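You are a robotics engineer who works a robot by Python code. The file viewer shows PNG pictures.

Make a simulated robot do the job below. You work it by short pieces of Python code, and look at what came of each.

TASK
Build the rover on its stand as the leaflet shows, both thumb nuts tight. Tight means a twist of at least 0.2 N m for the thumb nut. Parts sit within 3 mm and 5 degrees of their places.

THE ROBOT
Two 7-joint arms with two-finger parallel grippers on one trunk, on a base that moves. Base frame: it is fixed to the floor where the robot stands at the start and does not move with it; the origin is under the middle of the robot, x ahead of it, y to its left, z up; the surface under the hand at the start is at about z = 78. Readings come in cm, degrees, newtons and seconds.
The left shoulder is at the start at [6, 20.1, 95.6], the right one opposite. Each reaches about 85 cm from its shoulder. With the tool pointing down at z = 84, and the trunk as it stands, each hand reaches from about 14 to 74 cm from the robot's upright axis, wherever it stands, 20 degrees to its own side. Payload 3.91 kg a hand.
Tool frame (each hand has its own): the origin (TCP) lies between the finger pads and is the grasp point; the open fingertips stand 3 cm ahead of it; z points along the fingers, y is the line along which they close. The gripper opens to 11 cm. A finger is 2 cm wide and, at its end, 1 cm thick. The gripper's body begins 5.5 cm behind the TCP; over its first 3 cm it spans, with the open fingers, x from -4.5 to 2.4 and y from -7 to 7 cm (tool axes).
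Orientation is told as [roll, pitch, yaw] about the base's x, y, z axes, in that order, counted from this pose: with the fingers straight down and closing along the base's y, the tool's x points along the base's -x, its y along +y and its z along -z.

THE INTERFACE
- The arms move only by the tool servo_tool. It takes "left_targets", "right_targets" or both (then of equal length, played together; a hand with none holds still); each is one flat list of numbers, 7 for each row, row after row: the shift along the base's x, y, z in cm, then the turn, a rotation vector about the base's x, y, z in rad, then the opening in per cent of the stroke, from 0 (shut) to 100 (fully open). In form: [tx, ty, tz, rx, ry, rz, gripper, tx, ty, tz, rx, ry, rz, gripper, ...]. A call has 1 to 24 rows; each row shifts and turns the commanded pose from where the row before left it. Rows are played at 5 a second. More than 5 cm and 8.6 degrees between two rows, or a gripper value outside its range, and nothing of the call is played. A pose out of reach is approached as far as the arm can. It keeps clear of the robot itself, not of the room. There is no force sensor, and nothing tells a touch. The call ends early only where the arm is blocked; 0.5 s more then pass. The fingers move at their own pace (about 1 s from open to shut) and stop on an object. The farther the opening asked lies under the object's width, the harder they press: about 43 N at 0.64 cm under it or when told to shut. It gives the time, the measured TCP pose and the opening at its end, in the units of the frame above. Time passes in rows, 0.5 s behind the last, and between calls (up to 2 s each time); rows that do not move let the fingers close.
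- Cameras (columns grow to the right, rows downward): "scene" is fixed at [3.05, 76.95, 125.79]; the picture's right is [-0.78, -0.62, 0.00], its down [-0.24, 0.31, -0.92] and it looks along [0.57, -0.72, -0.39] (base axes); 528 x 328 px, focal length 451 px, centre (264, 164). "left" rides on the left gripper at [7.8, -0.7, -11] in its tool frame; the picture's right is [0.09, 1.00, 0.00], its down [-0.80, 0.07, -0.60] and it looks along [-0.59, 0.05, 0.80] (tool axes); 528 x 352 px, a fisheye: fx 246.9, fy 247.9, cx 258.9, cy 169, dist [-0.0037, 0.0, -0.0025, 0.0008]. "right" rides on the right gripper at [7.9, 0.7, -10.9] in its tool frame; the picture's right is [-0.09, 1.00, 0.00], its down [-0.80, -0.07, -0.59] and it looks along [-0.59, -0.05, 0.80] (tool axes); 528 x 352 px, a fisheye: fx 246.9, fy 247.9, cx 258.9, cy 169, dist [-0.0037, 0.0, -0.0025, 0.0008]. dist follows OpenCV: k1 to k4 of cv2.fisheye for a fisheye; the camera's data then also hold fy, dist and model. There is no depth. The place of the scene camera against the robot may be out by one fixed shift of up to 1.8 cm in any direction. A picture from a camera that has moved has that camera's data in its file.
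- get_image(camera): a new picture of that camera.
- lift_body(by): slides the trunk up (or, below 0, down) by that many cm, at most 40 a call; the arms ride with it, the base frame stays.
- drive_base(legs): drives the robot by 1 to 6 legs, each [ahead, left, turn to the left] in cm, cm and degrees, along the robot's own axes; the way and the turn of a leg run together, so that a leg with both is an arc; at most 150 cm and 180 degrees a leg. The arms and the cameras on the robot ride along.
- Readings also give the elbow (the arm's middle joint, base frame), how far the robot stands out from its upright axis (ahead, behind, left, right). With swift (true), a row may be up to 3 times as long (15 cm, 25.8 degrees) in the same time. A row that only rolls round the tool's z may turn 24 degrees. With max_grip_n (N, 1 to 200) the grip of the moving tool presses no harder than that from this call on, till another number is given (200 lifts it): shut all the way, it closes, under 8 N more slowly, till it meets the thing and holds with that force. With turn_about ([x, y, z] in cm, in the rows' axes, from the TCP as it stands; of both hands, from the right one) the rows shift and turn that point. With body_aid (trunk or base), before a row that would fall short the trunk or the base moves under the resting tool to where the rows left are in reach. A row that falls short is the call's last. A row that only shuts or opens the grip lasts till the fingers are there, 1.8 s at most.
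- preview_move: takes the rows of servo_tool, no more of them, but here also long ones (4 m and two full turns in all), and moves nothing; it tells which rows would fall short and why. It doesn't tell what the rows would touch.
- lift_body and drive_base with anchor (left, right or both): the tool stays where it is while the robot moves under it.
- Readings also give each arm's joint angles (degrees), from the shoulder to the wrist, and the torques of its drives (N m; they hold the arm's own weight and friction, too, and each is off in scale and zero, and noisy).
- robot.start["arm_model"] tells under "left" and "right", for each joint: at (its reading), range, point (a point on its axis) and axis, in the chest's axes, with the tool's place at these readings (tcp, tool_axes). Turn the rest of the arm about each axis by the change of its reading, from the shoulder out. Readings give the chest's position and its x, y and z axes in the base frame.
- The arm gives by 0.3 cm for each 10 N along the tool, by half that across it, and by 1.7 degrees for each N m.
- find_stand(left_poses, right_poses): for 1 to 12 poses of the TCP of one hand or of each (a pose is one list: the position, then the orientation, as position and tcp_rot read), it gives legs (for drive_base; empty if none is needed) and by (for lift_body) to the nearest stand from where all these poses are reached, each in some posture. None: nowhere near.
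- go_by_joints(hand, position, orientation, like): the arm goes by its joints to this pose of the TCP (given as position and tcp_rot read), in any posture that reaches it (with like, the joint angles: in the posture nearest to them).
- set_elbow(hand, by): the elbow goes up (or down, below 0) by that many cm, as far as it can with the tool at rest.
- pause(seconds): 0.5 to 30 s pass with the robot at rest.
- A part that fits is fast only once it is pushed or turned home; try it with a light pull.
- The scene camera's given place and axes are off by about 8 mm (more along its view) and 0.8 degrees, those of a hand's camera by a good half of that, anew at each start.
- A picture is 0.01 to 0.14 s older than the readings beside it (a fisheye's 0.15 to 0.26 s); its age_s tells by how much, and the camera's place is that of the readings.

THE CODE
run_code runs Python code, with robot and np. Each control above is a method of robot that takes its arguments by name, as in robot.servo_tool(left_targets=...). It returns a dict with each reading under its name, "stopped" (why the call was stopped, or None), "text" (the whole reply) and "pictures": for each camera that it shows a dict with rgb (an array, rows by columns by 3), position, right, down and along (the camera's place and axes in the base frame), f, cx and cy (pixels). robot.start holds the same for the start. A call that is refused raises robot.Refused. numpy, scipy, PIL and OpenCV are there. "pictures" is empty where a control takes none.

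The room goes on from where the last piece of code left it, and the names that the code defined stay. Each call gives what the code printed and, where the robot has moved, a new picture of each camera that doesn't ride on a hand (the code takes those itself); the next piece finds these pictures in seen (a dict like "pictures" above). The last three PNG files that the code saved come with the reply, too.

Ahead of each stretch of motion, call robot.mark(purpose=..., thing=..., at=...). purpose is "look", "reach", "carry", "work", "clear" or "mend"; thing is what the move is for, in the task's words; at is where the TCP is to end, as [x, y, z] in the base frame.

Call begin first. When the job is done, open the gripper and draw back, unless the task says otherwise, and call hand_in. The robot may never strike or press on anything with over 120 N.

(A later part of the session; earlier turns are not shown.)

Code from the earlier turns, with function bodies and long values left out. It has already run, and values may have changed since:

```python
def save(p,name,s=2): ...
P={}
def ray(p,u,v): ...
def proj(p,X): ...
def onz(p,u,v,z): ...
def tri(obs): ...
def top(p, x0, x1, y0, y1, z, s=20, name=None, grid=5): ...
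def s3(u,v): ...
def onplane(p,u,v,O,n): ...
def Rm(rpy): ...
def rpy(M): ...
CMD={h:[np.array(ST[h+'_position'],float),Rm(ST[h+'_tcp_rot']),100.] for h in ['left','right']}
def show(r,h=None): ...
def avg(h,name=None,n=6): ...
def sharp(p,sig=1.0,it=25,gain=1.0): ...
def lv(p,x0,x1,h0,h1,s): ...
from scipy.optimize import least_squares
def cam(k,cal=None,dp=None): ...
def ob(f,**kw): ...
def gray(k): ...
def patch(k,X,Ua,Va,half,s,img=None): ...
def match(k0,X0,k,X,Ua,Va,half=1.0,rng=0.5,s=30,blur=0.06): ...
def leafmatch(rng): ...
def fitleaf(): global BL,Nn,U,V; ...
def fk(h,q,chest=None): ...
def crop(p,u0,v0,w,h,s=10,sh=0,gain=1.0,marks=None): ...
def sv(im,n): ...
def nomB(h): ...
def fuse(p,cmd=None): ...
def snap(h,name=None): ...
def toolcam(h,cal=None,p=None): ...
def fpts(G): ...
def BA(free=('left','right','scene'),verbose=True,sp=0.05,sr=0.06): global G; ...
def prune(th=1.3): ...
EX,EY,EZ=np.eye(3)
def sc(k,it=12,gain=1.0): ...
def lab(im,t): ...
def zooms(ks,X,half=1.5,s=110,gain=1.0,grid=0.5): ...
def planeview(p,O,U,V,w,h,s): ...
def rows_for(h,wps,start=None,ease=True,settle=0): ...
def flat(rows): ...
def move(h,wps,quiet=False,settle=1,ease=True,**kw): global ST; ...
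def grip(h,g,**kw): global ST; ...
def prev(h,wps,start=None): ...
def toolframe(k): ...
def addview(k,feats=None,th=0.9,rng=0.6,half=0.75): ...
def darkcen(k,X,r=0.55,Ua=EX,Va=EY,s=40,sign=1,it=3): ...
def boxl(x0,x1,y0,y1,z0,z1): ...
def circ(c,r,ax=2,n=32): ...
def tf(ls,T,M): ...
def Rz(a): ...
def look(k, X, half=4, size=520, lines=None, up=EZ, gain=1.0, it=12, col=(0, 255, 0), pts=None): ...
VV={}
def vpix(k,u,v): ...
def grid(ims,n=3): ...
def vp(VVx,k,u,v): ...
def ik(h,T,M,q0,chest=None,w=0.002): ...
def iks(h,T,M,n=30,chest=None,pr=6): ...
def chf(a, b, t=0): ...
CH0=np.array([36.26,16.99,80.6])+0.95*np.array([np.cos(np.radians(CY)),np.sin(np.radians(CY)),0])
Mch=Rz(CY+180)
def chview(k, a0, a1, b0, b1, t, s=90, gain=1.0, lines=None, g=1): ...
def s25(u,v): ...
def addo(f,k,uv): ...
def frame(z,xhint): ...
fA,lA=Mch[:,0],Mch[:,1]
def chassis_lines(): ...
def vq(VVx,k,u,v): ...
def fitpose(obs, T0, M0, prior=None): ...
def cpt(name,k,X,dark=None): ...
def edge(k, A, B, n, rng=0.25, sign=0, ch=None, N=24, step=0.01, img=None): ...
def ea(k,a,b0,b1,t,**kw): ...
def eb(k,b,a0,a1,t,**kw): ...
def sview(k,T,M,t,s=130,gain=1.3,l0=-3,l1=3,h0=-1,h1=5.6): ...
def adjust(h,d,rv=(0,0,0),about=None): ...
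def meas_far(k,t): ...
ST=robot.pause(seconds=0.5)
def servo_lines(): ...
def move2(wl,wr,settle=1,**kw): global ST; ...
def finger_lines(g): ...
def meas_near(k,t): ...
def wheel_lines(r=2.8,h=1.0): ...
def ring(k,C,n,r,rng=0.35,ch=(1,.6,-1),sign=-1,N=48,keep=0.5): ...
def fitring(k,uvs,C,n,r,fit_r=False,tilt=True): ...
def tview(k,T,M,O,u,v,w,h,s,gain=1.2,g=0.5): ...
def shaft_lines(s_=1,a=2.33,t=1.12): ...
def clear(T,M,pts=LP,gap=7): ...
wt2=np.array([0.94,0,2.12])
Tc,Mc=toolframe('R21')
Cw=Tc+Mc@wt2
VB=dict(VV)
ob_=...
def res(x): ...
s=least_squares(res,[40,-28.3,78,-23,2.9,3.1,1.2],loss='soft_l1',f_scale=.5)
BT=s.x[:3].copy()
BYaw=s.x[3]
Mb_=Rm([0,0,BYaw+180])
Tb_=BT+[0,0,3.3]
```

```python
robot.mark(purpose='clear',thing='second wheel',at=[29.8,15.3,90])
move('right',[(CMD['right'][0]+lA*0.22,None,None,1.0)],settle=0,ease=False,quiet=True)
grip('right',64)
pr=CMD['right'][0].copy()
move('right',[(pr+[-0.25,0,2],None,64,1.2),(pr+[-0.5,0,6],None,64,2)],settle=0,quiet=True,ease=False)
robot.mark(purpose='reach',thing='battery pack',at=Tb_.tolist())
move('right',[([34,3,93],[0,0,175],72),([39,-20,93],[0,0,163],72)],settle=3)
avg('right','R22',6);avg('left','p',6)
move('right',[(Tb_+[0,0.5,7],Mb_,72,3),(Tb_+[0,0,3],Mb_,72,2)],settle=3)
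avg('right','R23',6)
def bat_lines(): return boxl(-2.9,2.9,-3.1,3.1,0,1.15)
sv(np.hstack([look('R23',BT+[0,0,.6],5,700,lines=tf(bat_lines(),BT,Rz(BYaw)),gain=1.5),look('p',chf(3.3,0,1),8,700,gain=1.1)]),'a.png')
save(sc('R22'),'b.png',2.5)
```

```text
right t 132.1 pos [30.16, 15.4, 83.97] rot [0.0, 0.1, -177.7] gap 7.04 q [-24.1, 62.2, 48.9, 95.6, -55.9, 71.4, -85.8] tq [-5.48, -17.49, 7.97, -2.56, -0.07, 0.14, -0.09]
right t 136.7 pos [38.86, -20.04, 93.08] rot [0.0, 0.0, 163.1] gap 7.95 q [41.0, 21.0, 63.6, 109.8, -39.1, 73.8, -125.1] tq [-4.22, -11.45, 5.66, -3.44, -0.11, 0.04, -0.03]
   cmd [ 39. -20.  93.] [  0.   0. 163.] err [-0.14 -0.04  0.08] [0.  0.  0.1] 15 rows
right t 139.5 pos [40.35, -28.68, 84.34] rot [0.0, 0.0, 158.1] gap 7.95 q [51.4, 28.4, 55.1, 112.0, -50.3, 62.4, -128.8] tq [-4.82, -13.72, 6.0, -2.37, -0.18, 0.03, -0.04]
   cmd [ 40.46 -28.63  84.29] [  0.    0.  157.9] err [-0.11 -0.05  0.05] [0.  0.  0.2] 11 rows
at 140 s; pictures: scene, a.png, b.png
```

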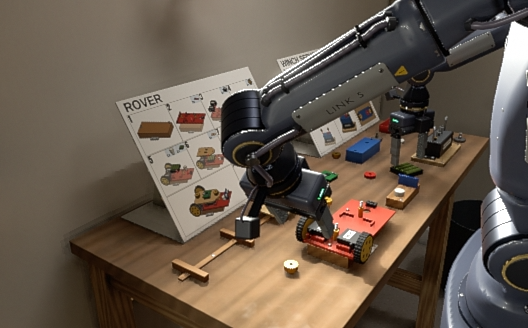

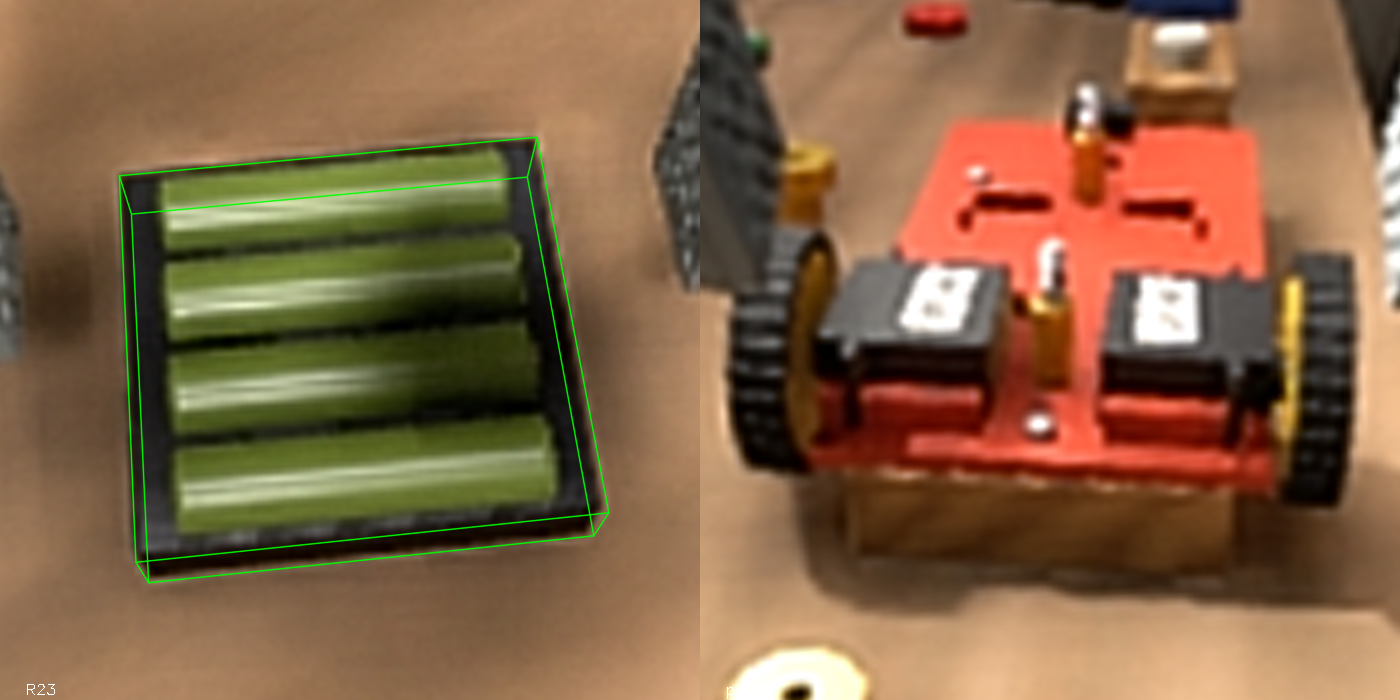

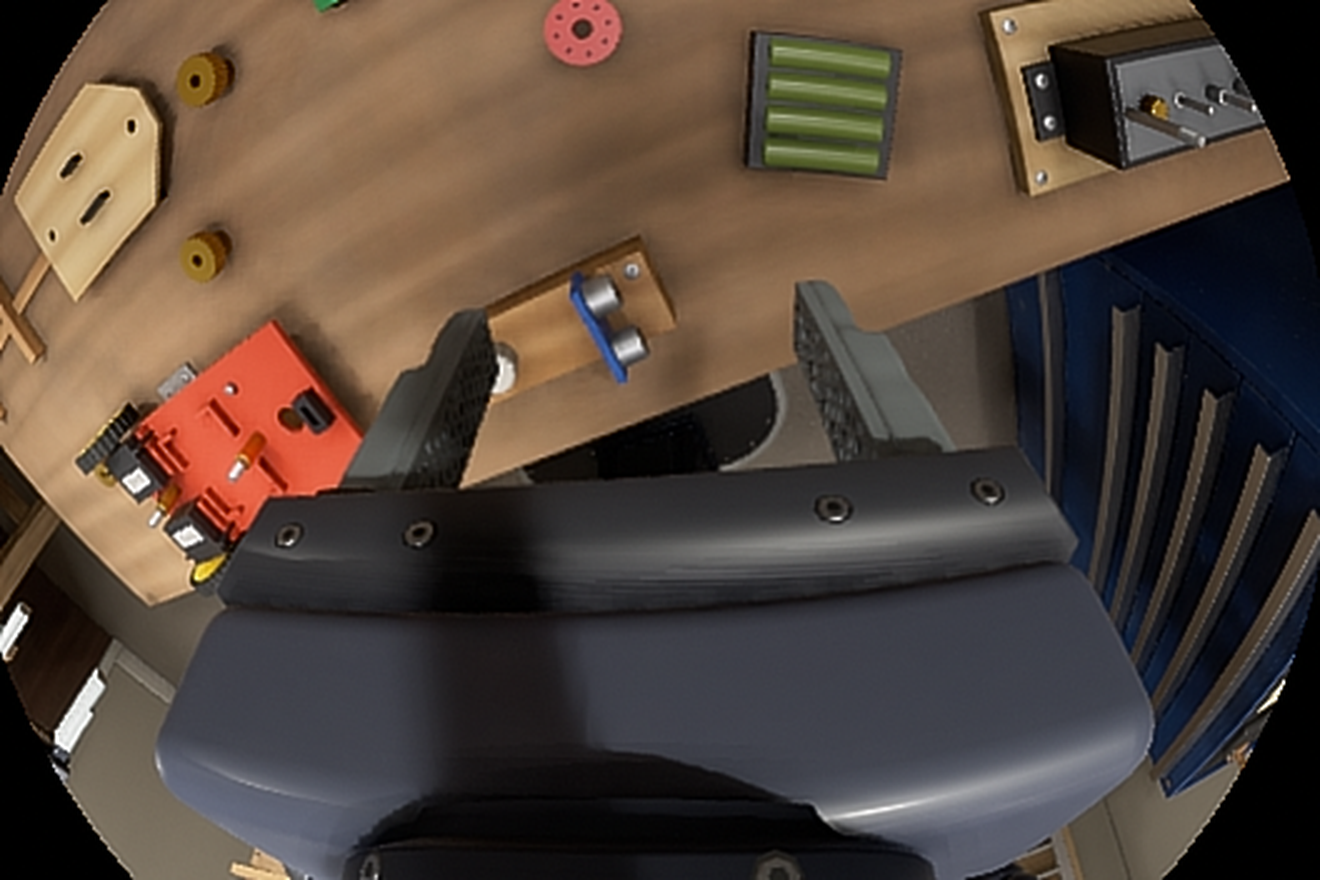

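```python
move('right',[([40.55,-28.62,81.22],Mb_,68,1.3)],settle=0)
grip('right',45)
avg('right','R24',4)
Mbp=Rm([0,0,92.27]);Tbp=chf(9.75,0.03,3.3)
if 5.9<ST['right_finger_gap']<6.4:
    robot.mark(purpose='carry',thing='battery pack',at=Tbp.tolist())
    move('right',[([40.8,-28.3,85],None,None,2),([41.5,-20,89],[0,0,145],None,3.5),(Tbp+[1,-3,6],Mbp,None,3.5),(Tbp+[0,0,4],Mbp,None,2),(Tbp+[0,0,1.1],Mbp,None,1.3)],settle=3)
    avg('right','R25',6);avg('left','q',6)
    sv(np.hstack([crop(P['R24'],190,70,140,110,5,8,1.3),crop(P['R25'],190,70,140,110,5,8,1.3)]),'a.png')
    sv(np.hstack([chview('R25',5,15,-5.5,5.5,2.25,75,1.3,g=0.5),chview('R25',5,15,-5.5,5.5,0.5,75,1.3,g=0.5)]),'b.png')
    sv(look('q',chf(9.75,0,1),6,700,gain=1.2),'c.png')
```

```text
right t 140.7 pos [40.58, -28.59, 81.17] rot [0.0, -0.1, 158.1] gap 7.46 q [49.8, 32.3, 51.4, 113.2, -55.0, 59.1, -125.8] tq [-4.02, -14.99, 6.32, -1.95, -0.18, -0.02, -0.05]
   cmd [ 40.55 -28.62  81.22] [  0.    0.  157.9] err [ 0.03  0.03 -0.05] [0.  0.1 0.2] 5 rows
right t 141.7 pos [40.53, -28.51, 81.28] rot [0.1, -0.1, 158.0] gap 6.1 q [49.6, 32.3, 51.4, 113.1, -54.9, 59.2, -125.7] tq [-4.7, -14.89, 6.43, -2.33, -0.14, 0.02, -0.07]
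right t 146.8 pos [36.5, 8.28, 85.06] rot [0.1, -0.1, 92.5] gap 6.1 q [-18.0, 50.8, 38.3, 97.9, -46.7, 65.9, -13.7] tq [-5.47, -17.53, 6.94, -2.76, -0.11, 0.02, -0.08]
   cmd [36.64  8.2  85.1 ] [ 0.   0.  92.3] err [-0.14  0.08 -0.04] [0.1 0.1 0.2] 22 rows
at 147 s; pictures: scene, a.png, b.png, c.png
```

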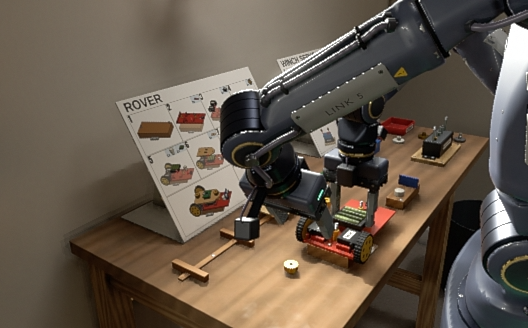

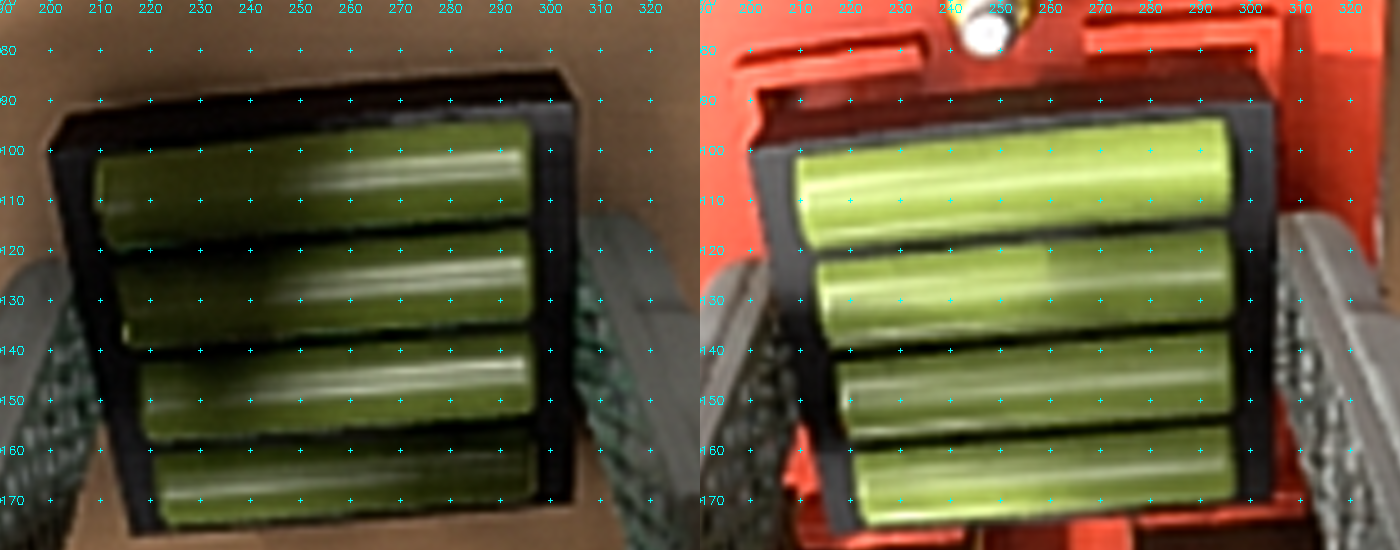

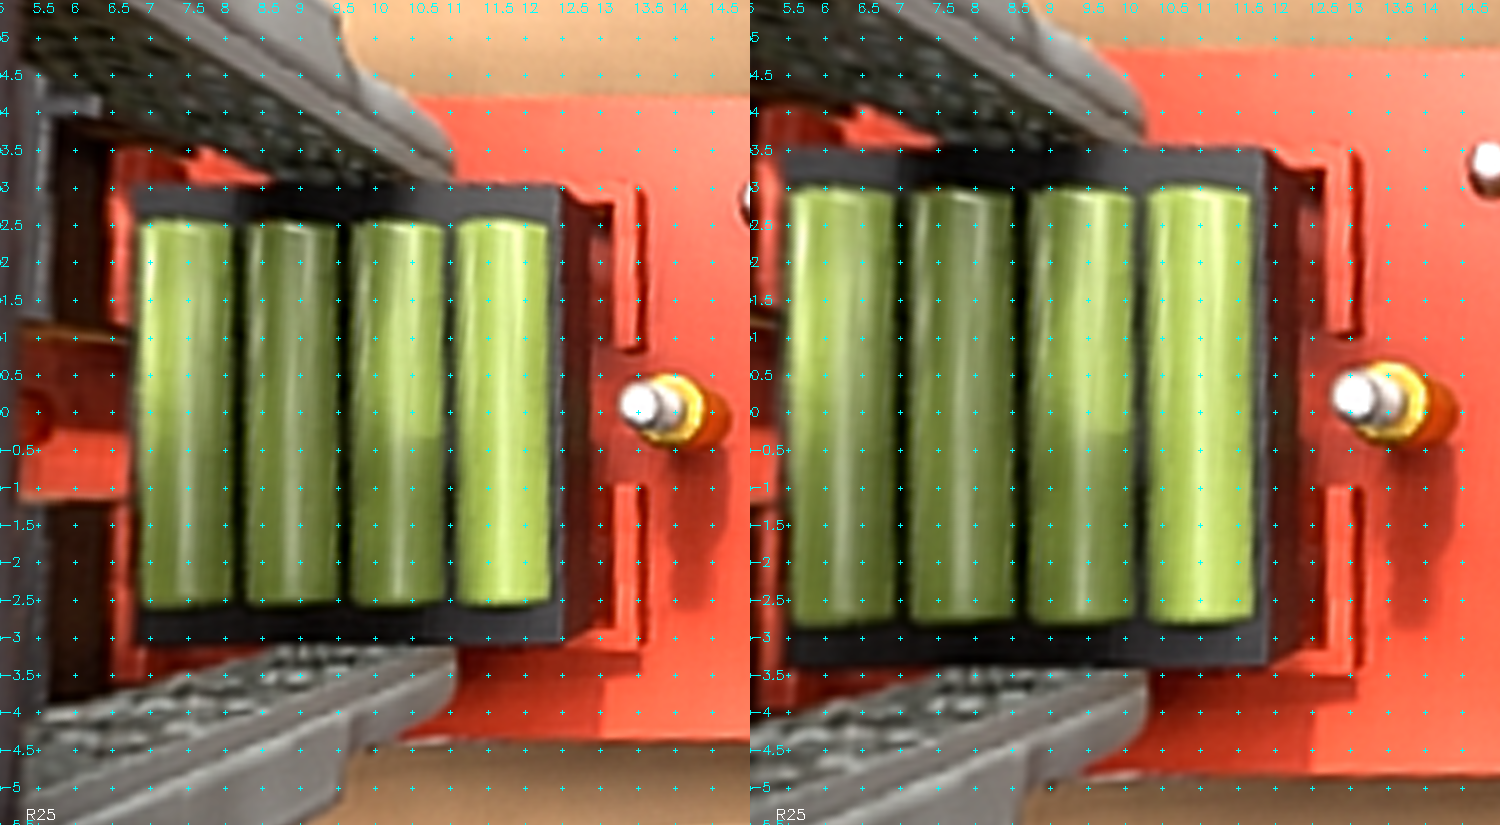

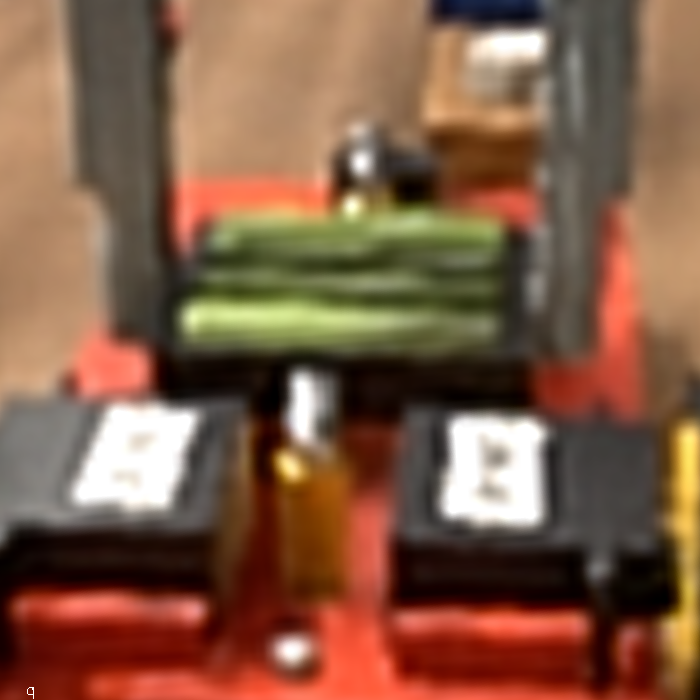

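```python
q_,M_=adjust('right',fA*.12+lA*.07-EZ*.35,(0,0,-0.1))
move('right',[(q_,M_,None,0.2,2),(q_-[0,0,1.05],M_,None,0.22)],settle=3)
avg('right','R26',6);avg('left','r',6)
sv(np.hstack([chview('R26',5,15,-5.5,5.5,1.15,75,1.3,g=0.5),look('r',chf(9.75,0,1),6,825,gain=1.2)]),'b.png')
```

```text
right t 148.9 pos [36.61, 8.13, 84.23] rot [0.0, -0.1, 92.5] gap 6.1 q [-17.9, 51.6, 37.4, 98.4, -47.6, 64.5, -13.4] tq [-4.94, -12.66, 4.56, -1.86, -0.15, -0.28, -0.06]
   cmd [36.71  8.08 83.7 ] [ 0.   0.  92.2] err [-0.1   0.05  0.53] [0.1 0.  0.3] 10 rows
at 149 s; pictures: scene, b.png
```

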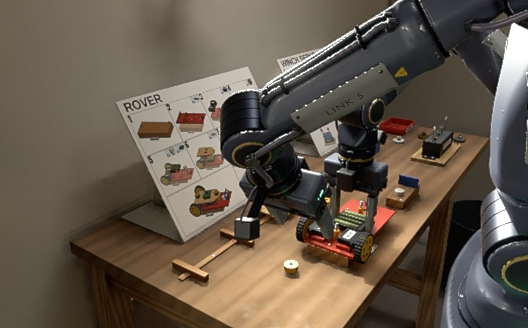

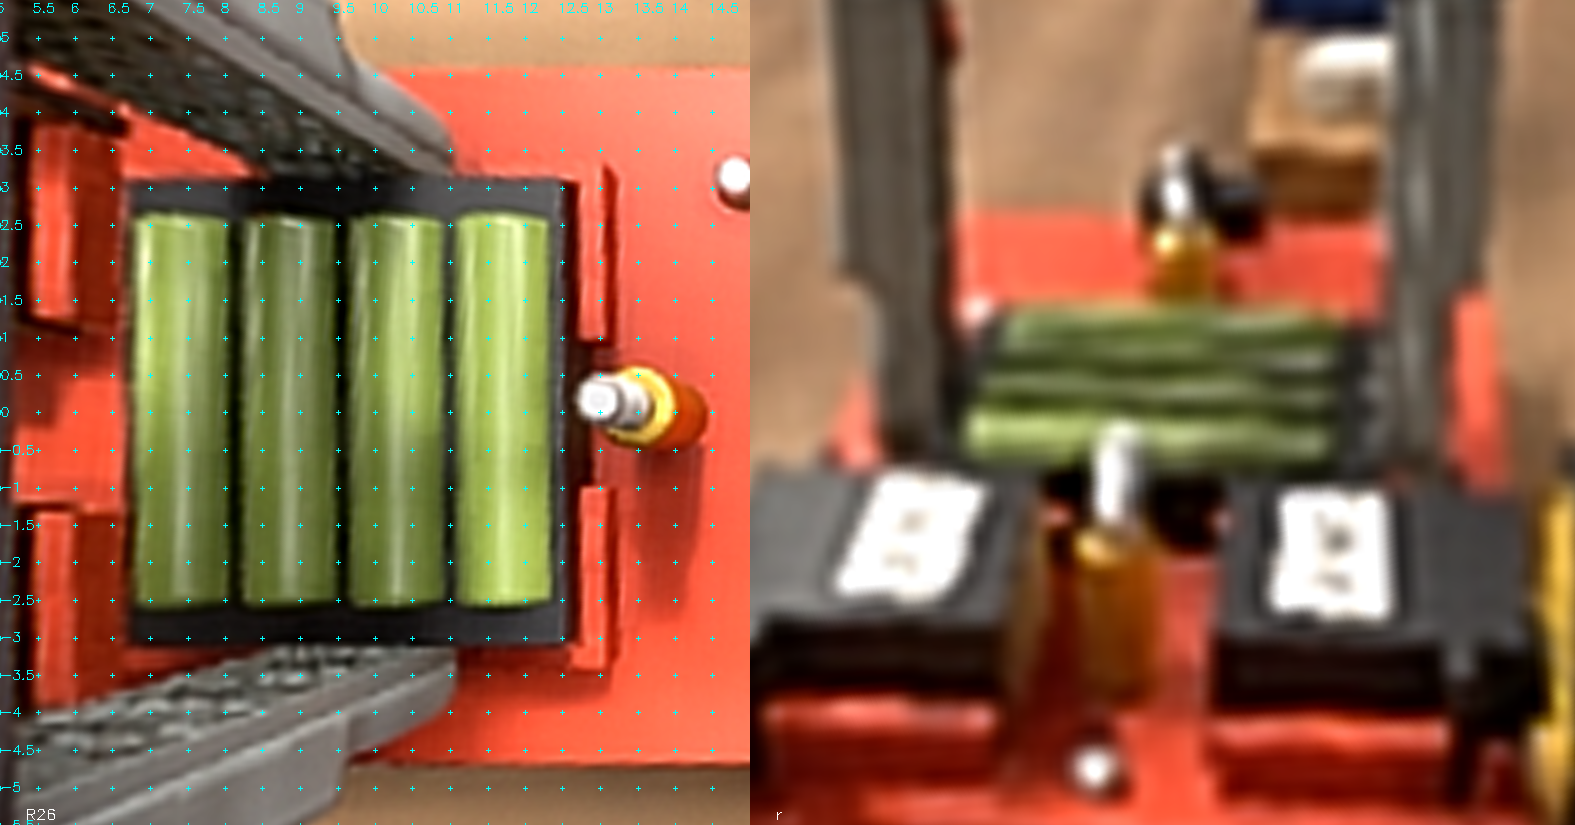

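```python
CT=np.array([35.2,-11.2,80.3])
sv(grid([look(k,CT,3,gain=1.0) for k in ['right0','L','S','scene1','left0','p']]),'a.png');VC=dict(VV)
ST_=np.array([35.3,-17,81.3])
sv(grid([look(k,ST_,3.6,gain=1.5) for k in ['right0','R22','S','scene1','R23','L']]),'b.png');VSn=dict(VV)
q=sharp(P['leaf1'],0.9,20,1.15)
sv(np.hstack([lv(q,5.5,9,15.5,19.5,150),lv(q,36.5,40,15.5,19.5,150),lv(q,28,31.5,15.5,19.5,150)]),'c.png')
```

```text
at 149 s; pictures: a.png, b.png, c.png
```

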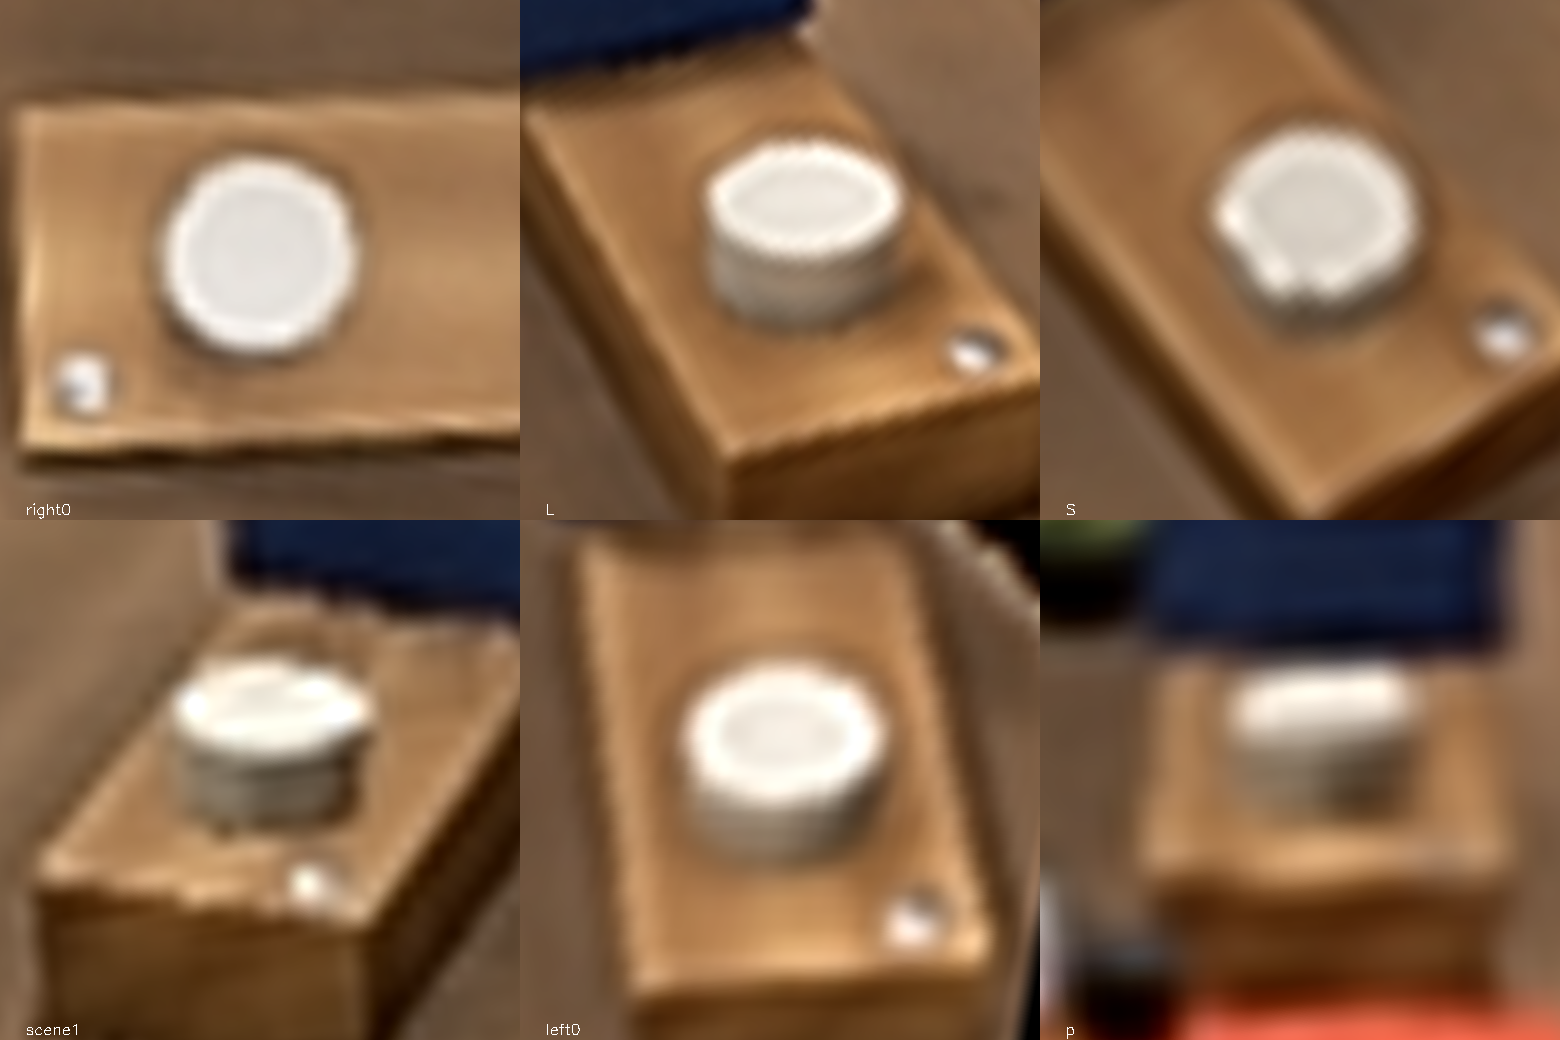

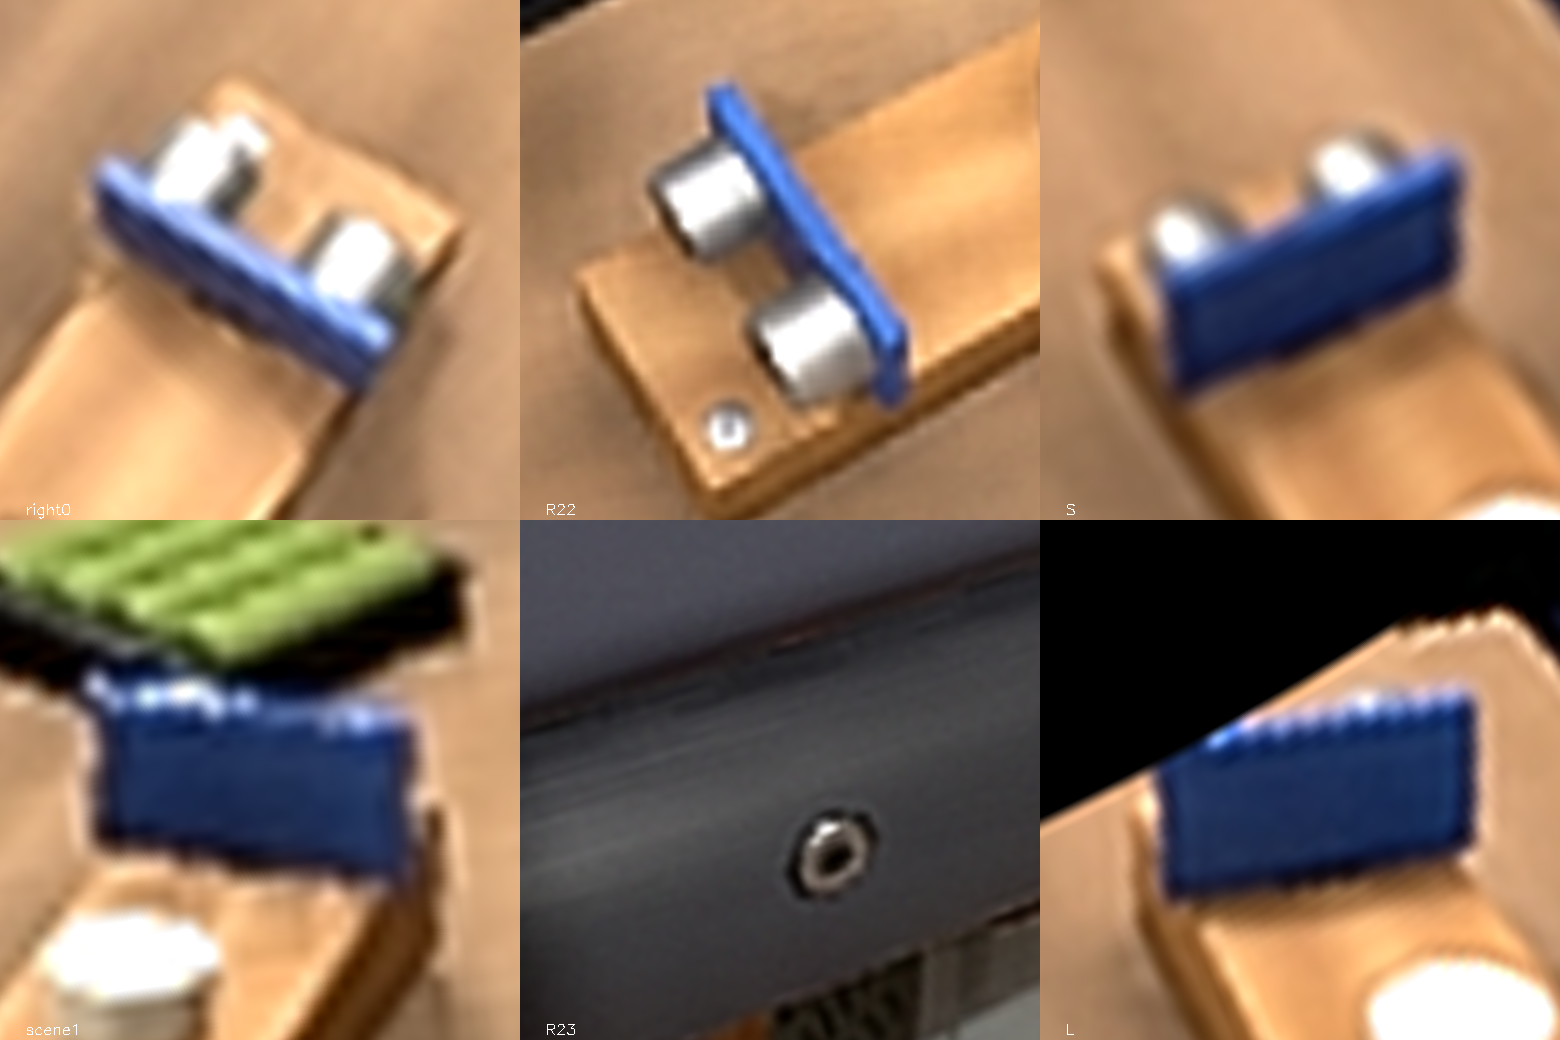

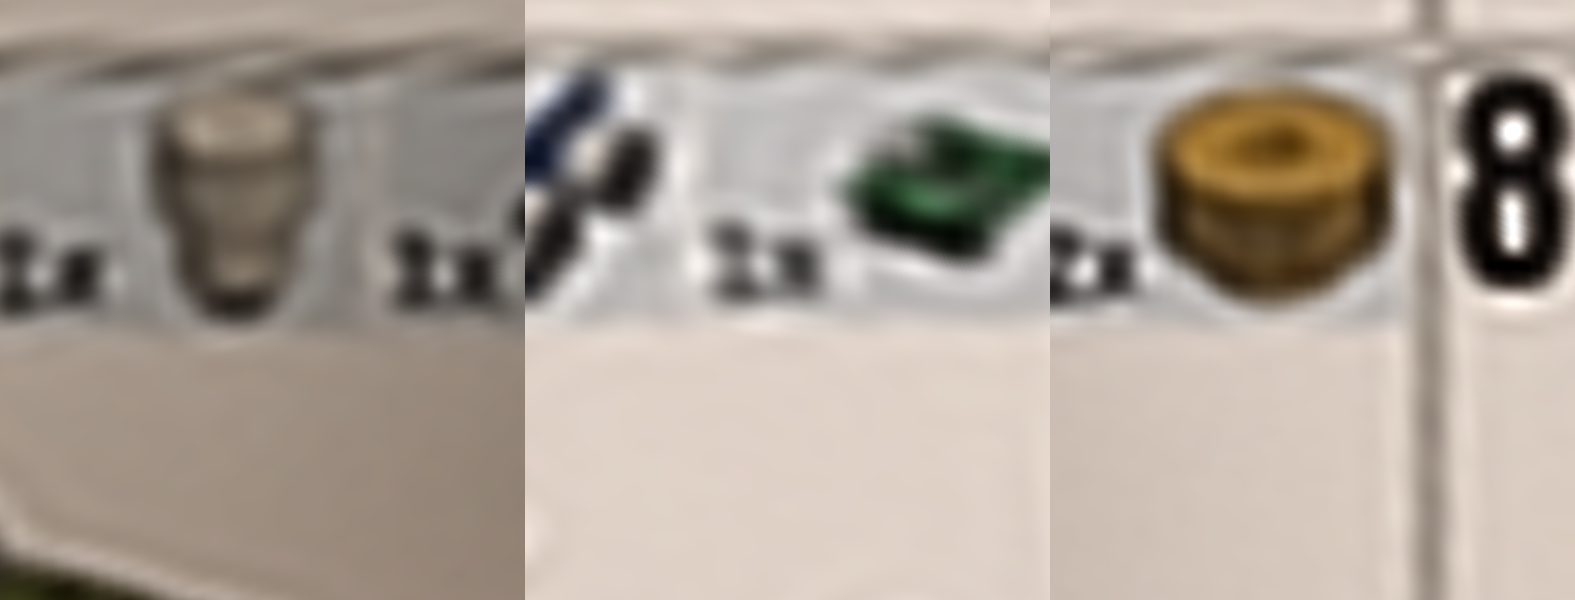

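```python
def triv(VVx,l): return tri([(cam(k),*vp(VVx,k,u,v)) for k,u,v in l])
Ctop,e=triv(VC,[('right0',259,254),('L',804,199),('S',1315,213),('scene1',272,707),('left0',784,730),('p',1322,705)]);print(Ctop,e)
print(triv(VC,[('right0',83,383),('L',978,350),('S',1504,333),('scene1',313,883),('left0',916,917)]))
print('block corner',triv(VC,[('right0',18,108),('L',730,460),('S',1312,512),('scene1',38,880),('left0',635,995)]))
Mc_=Rm([0,0,92.27]);Tc_=Ctop+[0,0,2.15]
robot.mark(purpose='clear',thing='battery pack',at=[36.7,8.1,89])
move('right',[([36.68,8.1,84.15],None,None,1.0)],settle=0,ease=False,quiet=True)
grip('right',68)
move('right',[([36.68,8.1,89],None,68,2)],settle=0,quiet=True,ease=False)
robot.mark(purpose='reach',thing='ball caster',at=Tc_.tolist())
move('right',[([36.3,2,90],None,50,3),(Tc_+[0,1,5],Mc_,40,3),(Tc_+[0,0,2.2],Mc_,40,1.6)],settle=3)
avg('right','R27',6)
def cyl(r,h): return circ([0,0,0],r)+circ([0,0,h],r)
sv(look('R27',Ctop,3,700,lines=tf(cyl(1.1,-1.05),Ctop,np.eye(3))),'a.png');save(sc('R27'),'b.png',2)
```

```text
[ 35.04488489 -11.09729653  81.24359065] [[0.1, -0.5], [-0.7, 0.5], [0.0, 0.1], [-0.2, 0.2], [-0.2, -0.6], [0.4, 0.0]]
(array([33.74735246, -9.1170857 , 80.15851401]), [[0.4, -0.2], [-0.8, 1.0], [-0.0, 0.3], [0.1, 0.1], [-0.3, -0.3]])
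block corner (array([36.8956064 , -8.37151545, 80.01232029]), [[0.1, -0.7], [-0.7, 0.9], [-0.5, 0.5], [-0.3, 0.0], [-0.6, -0.6]])
right t 150.1 pos [36.65, 8.11, 84.13] rot [0.2, -0.1, 92.3] gap 7.51 q [-18.0, 51.6, 37.3, 98.5, -47.5, 64.5, -13.1] tq [-5.61, -16.0, 6.89, -2.85, -0.12, 0.12, -0.07]
right t 154.0 pos [34.89, -11.09, 85.6] rot [0.3, -0.2, 92.3] gap 4.43 q [12.0, 26.8, 41.8, 121.2, -42.7, 57.5, -34.4] tq [-4.43, -11.66, 5.1, -2.95, -0.09, 0.09, -0.05]
   cmd [ 35.04 -11.1   85.59] [ 0.   0.  92.3] err [-0.15  0.01  0.01] [0.2 0.3 0. ] 14 rows
at 154 s; pictures: scene, a.png, b.png
```

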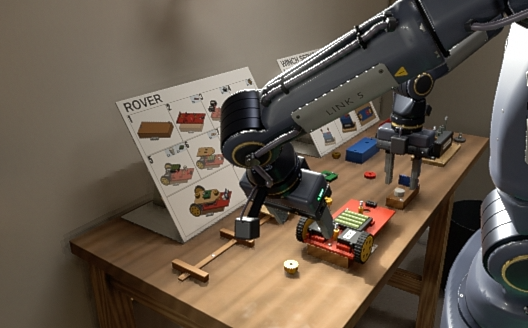

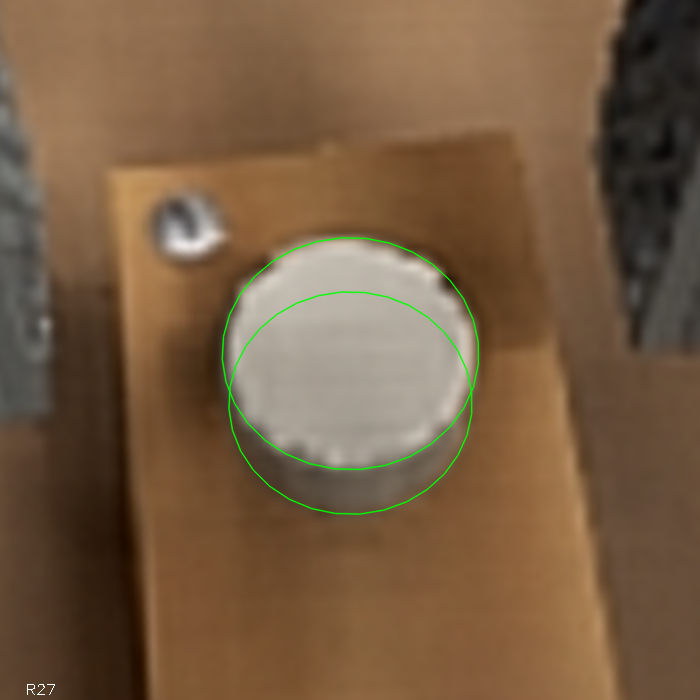

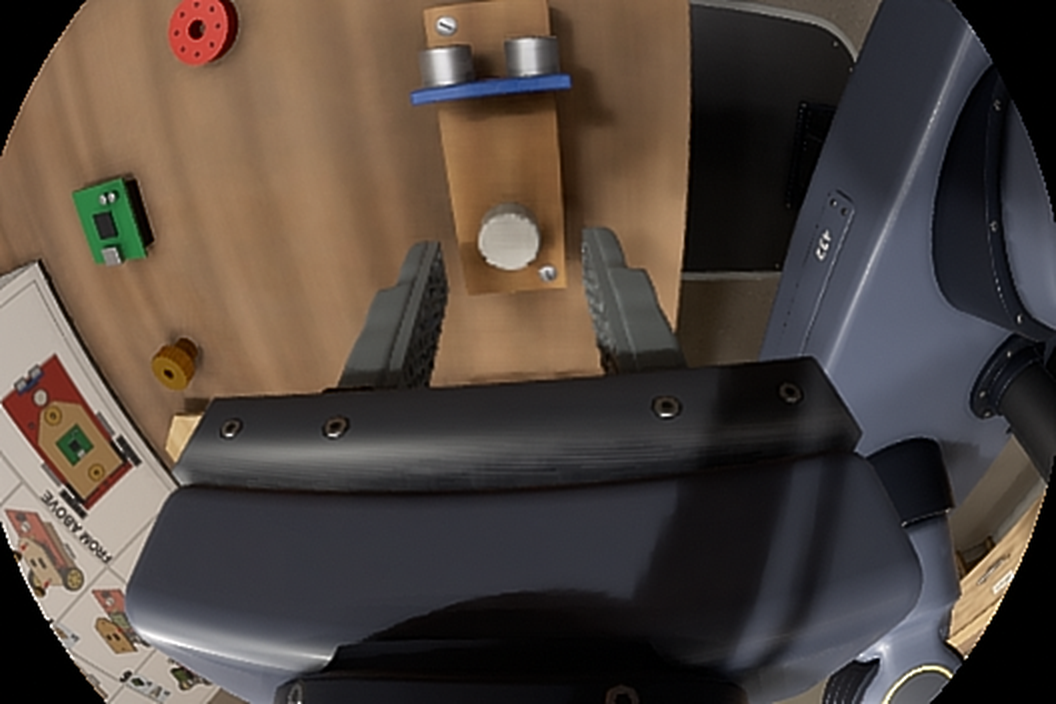

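```python
move('right',[([35.16,-11.1,83.33],Mc_,34,1.1)],settle=0)
grip('right',5)
avg('right','R28',4)
Tcp=chf(16.83,0.1,3.25)
if 1.9<ST['right_finger_gap']<2.4:
    robot.mark(purpose='carry',thing='ball caster',at=Tcp.tolist())
    move('right',[([35.16,-11.1,86.2],None,None,1.1),([35.6,-8,88],None,None,2.2),(Tcp+[0,-1.5,4.2],None,None,2.5),(Tcp+[0,0,3.4],None,None,1.2),(Tcp+[0,0,2.6],None,None,0.8)],settle=3)
    avg('right','R29',6);avg('left','s',6);avg('scene','ss',6)
    sv(np.hstack([crop(P['R28'],200,70,110,100,6,8,1.1),crop(P['R29'],200,70,110,100,6,8,1.1)]),'a.png')
    sv(np.hstack([chview('R29',12.5,20.5,-3,3,3.75,95,1.0,g=0.5),chview('R29',12.5,20.5,-3,3,0,95,1.0,g=0.5)]),'b.png')
    sv(np.hstack([look(k,chf(16.8,0,2),4,600,gain=1.1) for k in ['s','ss']]),'c.png')
```

```text
right t 155.1 pos [35.02, -11.13, 83.33] rot [0.3, -0.2, 92.3] gap 3.76 q [11.2, 29.8, 39.3, 122.2, -46.5, 54.5, -32.0] tq [-4.68, -11.98, 4.93, -2.41, -0.15, 0.03, -0.06]
   cmd [ 35.16 -11.1   83.33] [ 0.   0.  92.3] err [-0.14 -0.03  0.  ] [0.2 0.3 0. ] 4 rows
right t 155.9 pos [35.06, -11.19, 83.16] rot [0.3, 0.0, 92.2] gap 2.06 q [11.2, 29.9, 39.2, 122.2, -46.5, 54.5, -32.0] tq [-4.62, -11.98, 5.32, -2.47, -0.12, 0.08, -0.06]
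right t 159.0 pos [36.93, 1.18, 86.51] rot [0.1, -0.2, 92.3] gap 2.06 q [-7.9, 41.6, 40.1, 106.2, -44.9, 64.5, -20.1] tq [-5.32, -14.97, 6.24, -2.93, -0.09, 0.08, -0.04]
   cmd [36.99  1.13 86.55] [ 0.   0.  92.3] err [-0.06  0.05 -0.04] [0.2 0.1 0. ] 15 rows
at 159 s; pictures: scene, a.png, b.png, c.png
```

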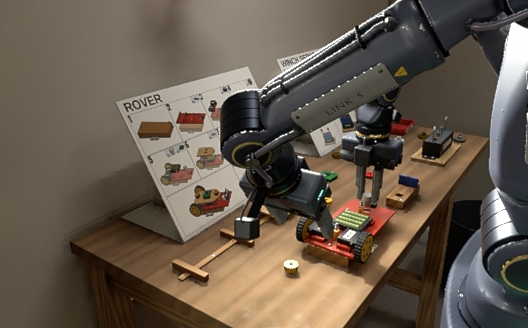

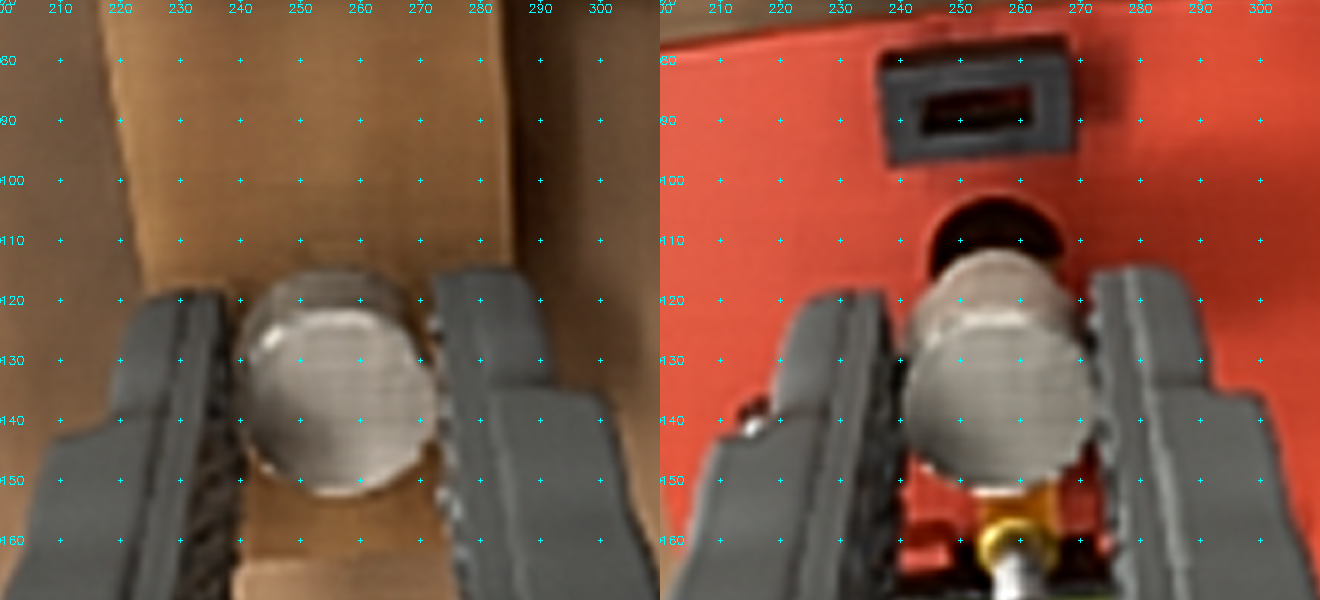

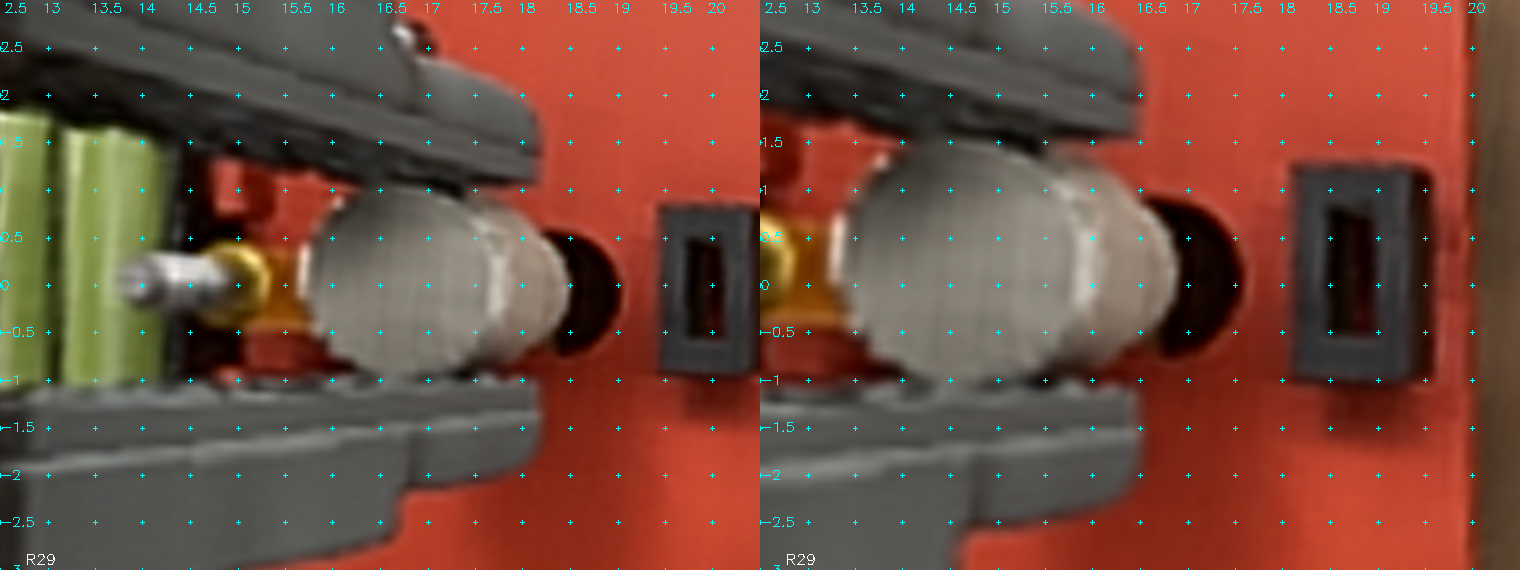

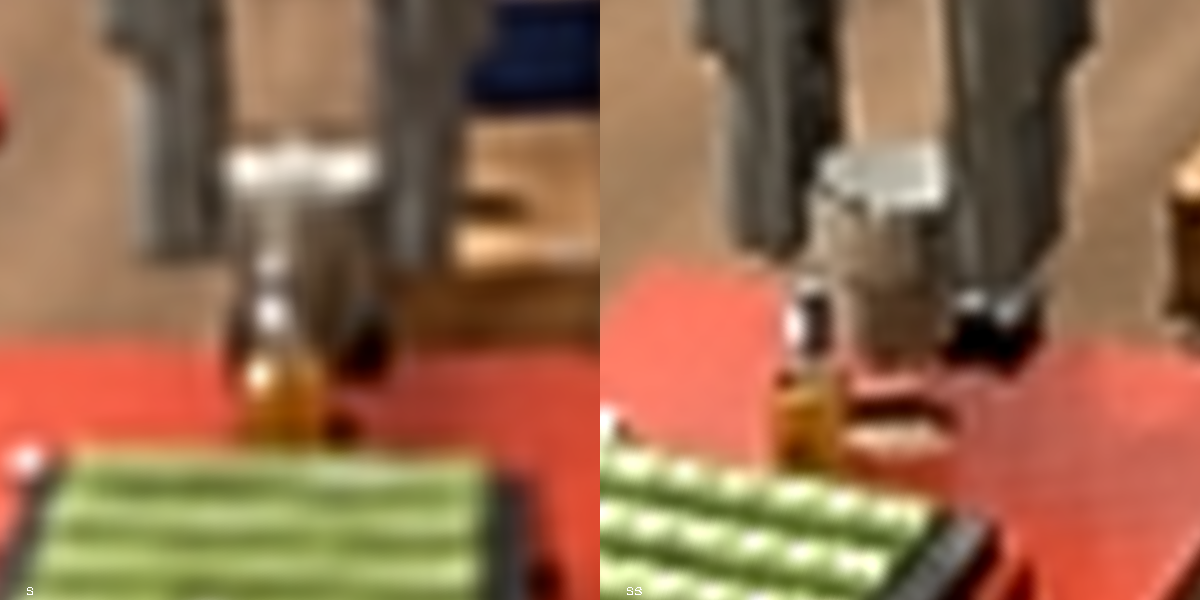

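```python
q_,M_=adjust('right',lA*.03-EZ*.5)
move('right',[(q_,M_,None,0.35,2),(q_-[0,0,0.85],M_,None,0.25)],settle=3)
avg('right','R30',6);avg('scene','ss2',6)
sv(np.hstack([chview('R30',12.5,20.5,-3,3,2.4,100,1.0,g=0.5),look('ss2',chf(16.8,0,1),4,600,gain=1.1)]),'b.png')
```

```text
right t 160.7 pos [36.9, 1.09, 85.28] rot [0.2, -0.2, 92.4] gap 2.06 q [-8.1, 42.9, 39.0, 106.9, -46.2, 62.8, -19.2] tq [-5.37, -14.6, 6.13, -3.06, -0.12, 0.09, -0.08]
   cmd [37.02  1.13 85.2 ] [ 0.   0.  92.3] err [-0.12 -0.04  0.08] [0.2 0.2 0.1] 8 rows
at 161 s; pictures: scene, b.png
```

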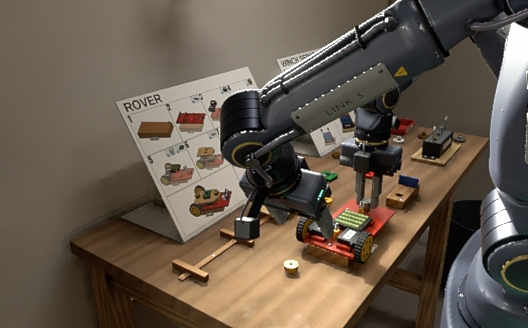

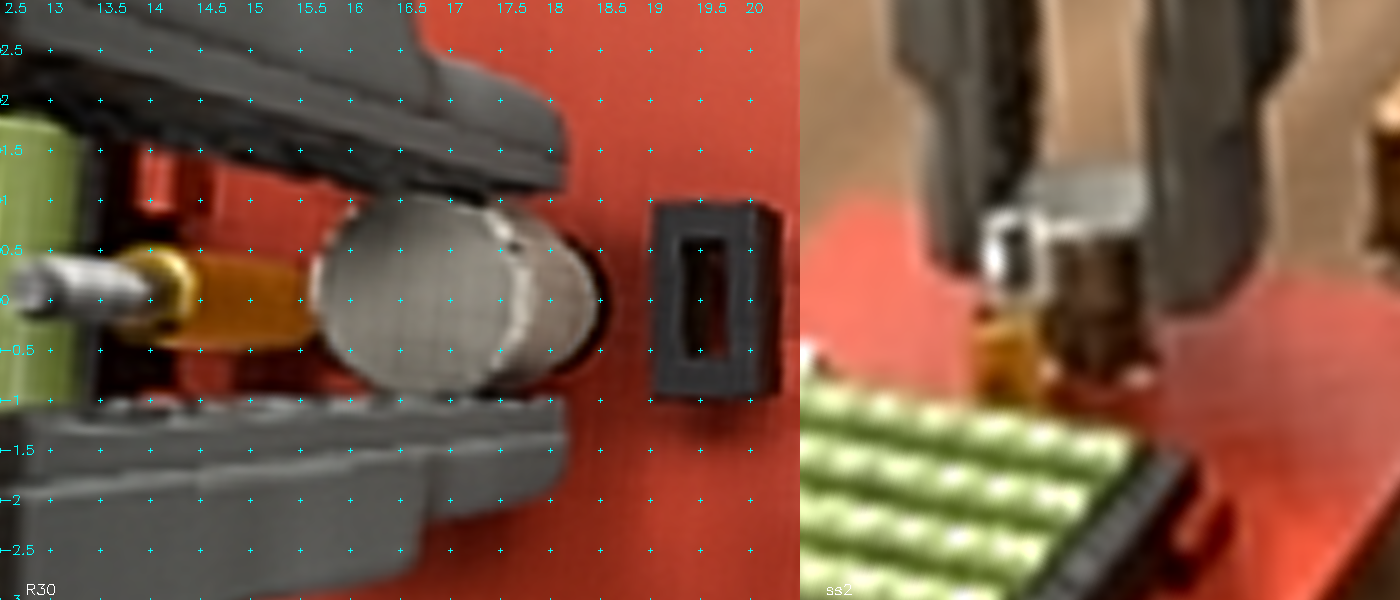

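```python
move('right',[(CMD['right'][0]-[0,0,0.7],None,None,0.25)],settle=1)
if ST['right_position'][2]<84.8:
    move('right',[(CMD['right'][0]-[0,0,0.85],None,None,0.22)],settle=3)
avg('right','R31',6);avg('scene','ss3',6);avg('left','t',6)
sv(np.hstack([chview('R31',12.5,20.5,-3,3,1.2,70,1.0,g=0.5),look('ss3',chf(16.8,0,1),4,420,gain=1.1),look('t',chf(16.8,0,1),4,420,gain=1.1)]),'b.png')
```

```text
right t 161.6 pos [36.98, 1.26, 84.56] rot [0.2, -0.1, 92.4] gap 2.06 q [-8.1, 43.6, 38.4, 107.3, -47.0, 61.8, -18.8] tq [-5.66, -14.58, 6.09, -2.75, -0.17, 0.0, -0.02]
   cmd [37.02  1.13 84.5 ] [ 0.   0.  92.3] err [-0.04  0.13  0.06] [0.1 0.2 0.1] 4 rows
right t 163.1 pos [36.96, 1.0, 84.06] rot [0.2, -0.1, 92.3] gap 2.06 q [-8.3, 44.2, 37.9, 107.5, -47.5, 61.2, -18.5] tq [-5.1, -11.05, 4.61, -1.65, -0.09, -0.42, -0.06]
   cmd [37.02  1.13 83.65] [ 0.   0.  92.3] err [-0.06 -0.13  0.41] [0.1 0.2 0. ] 7 rows
at 163 s; pictures: scene, b.png
```

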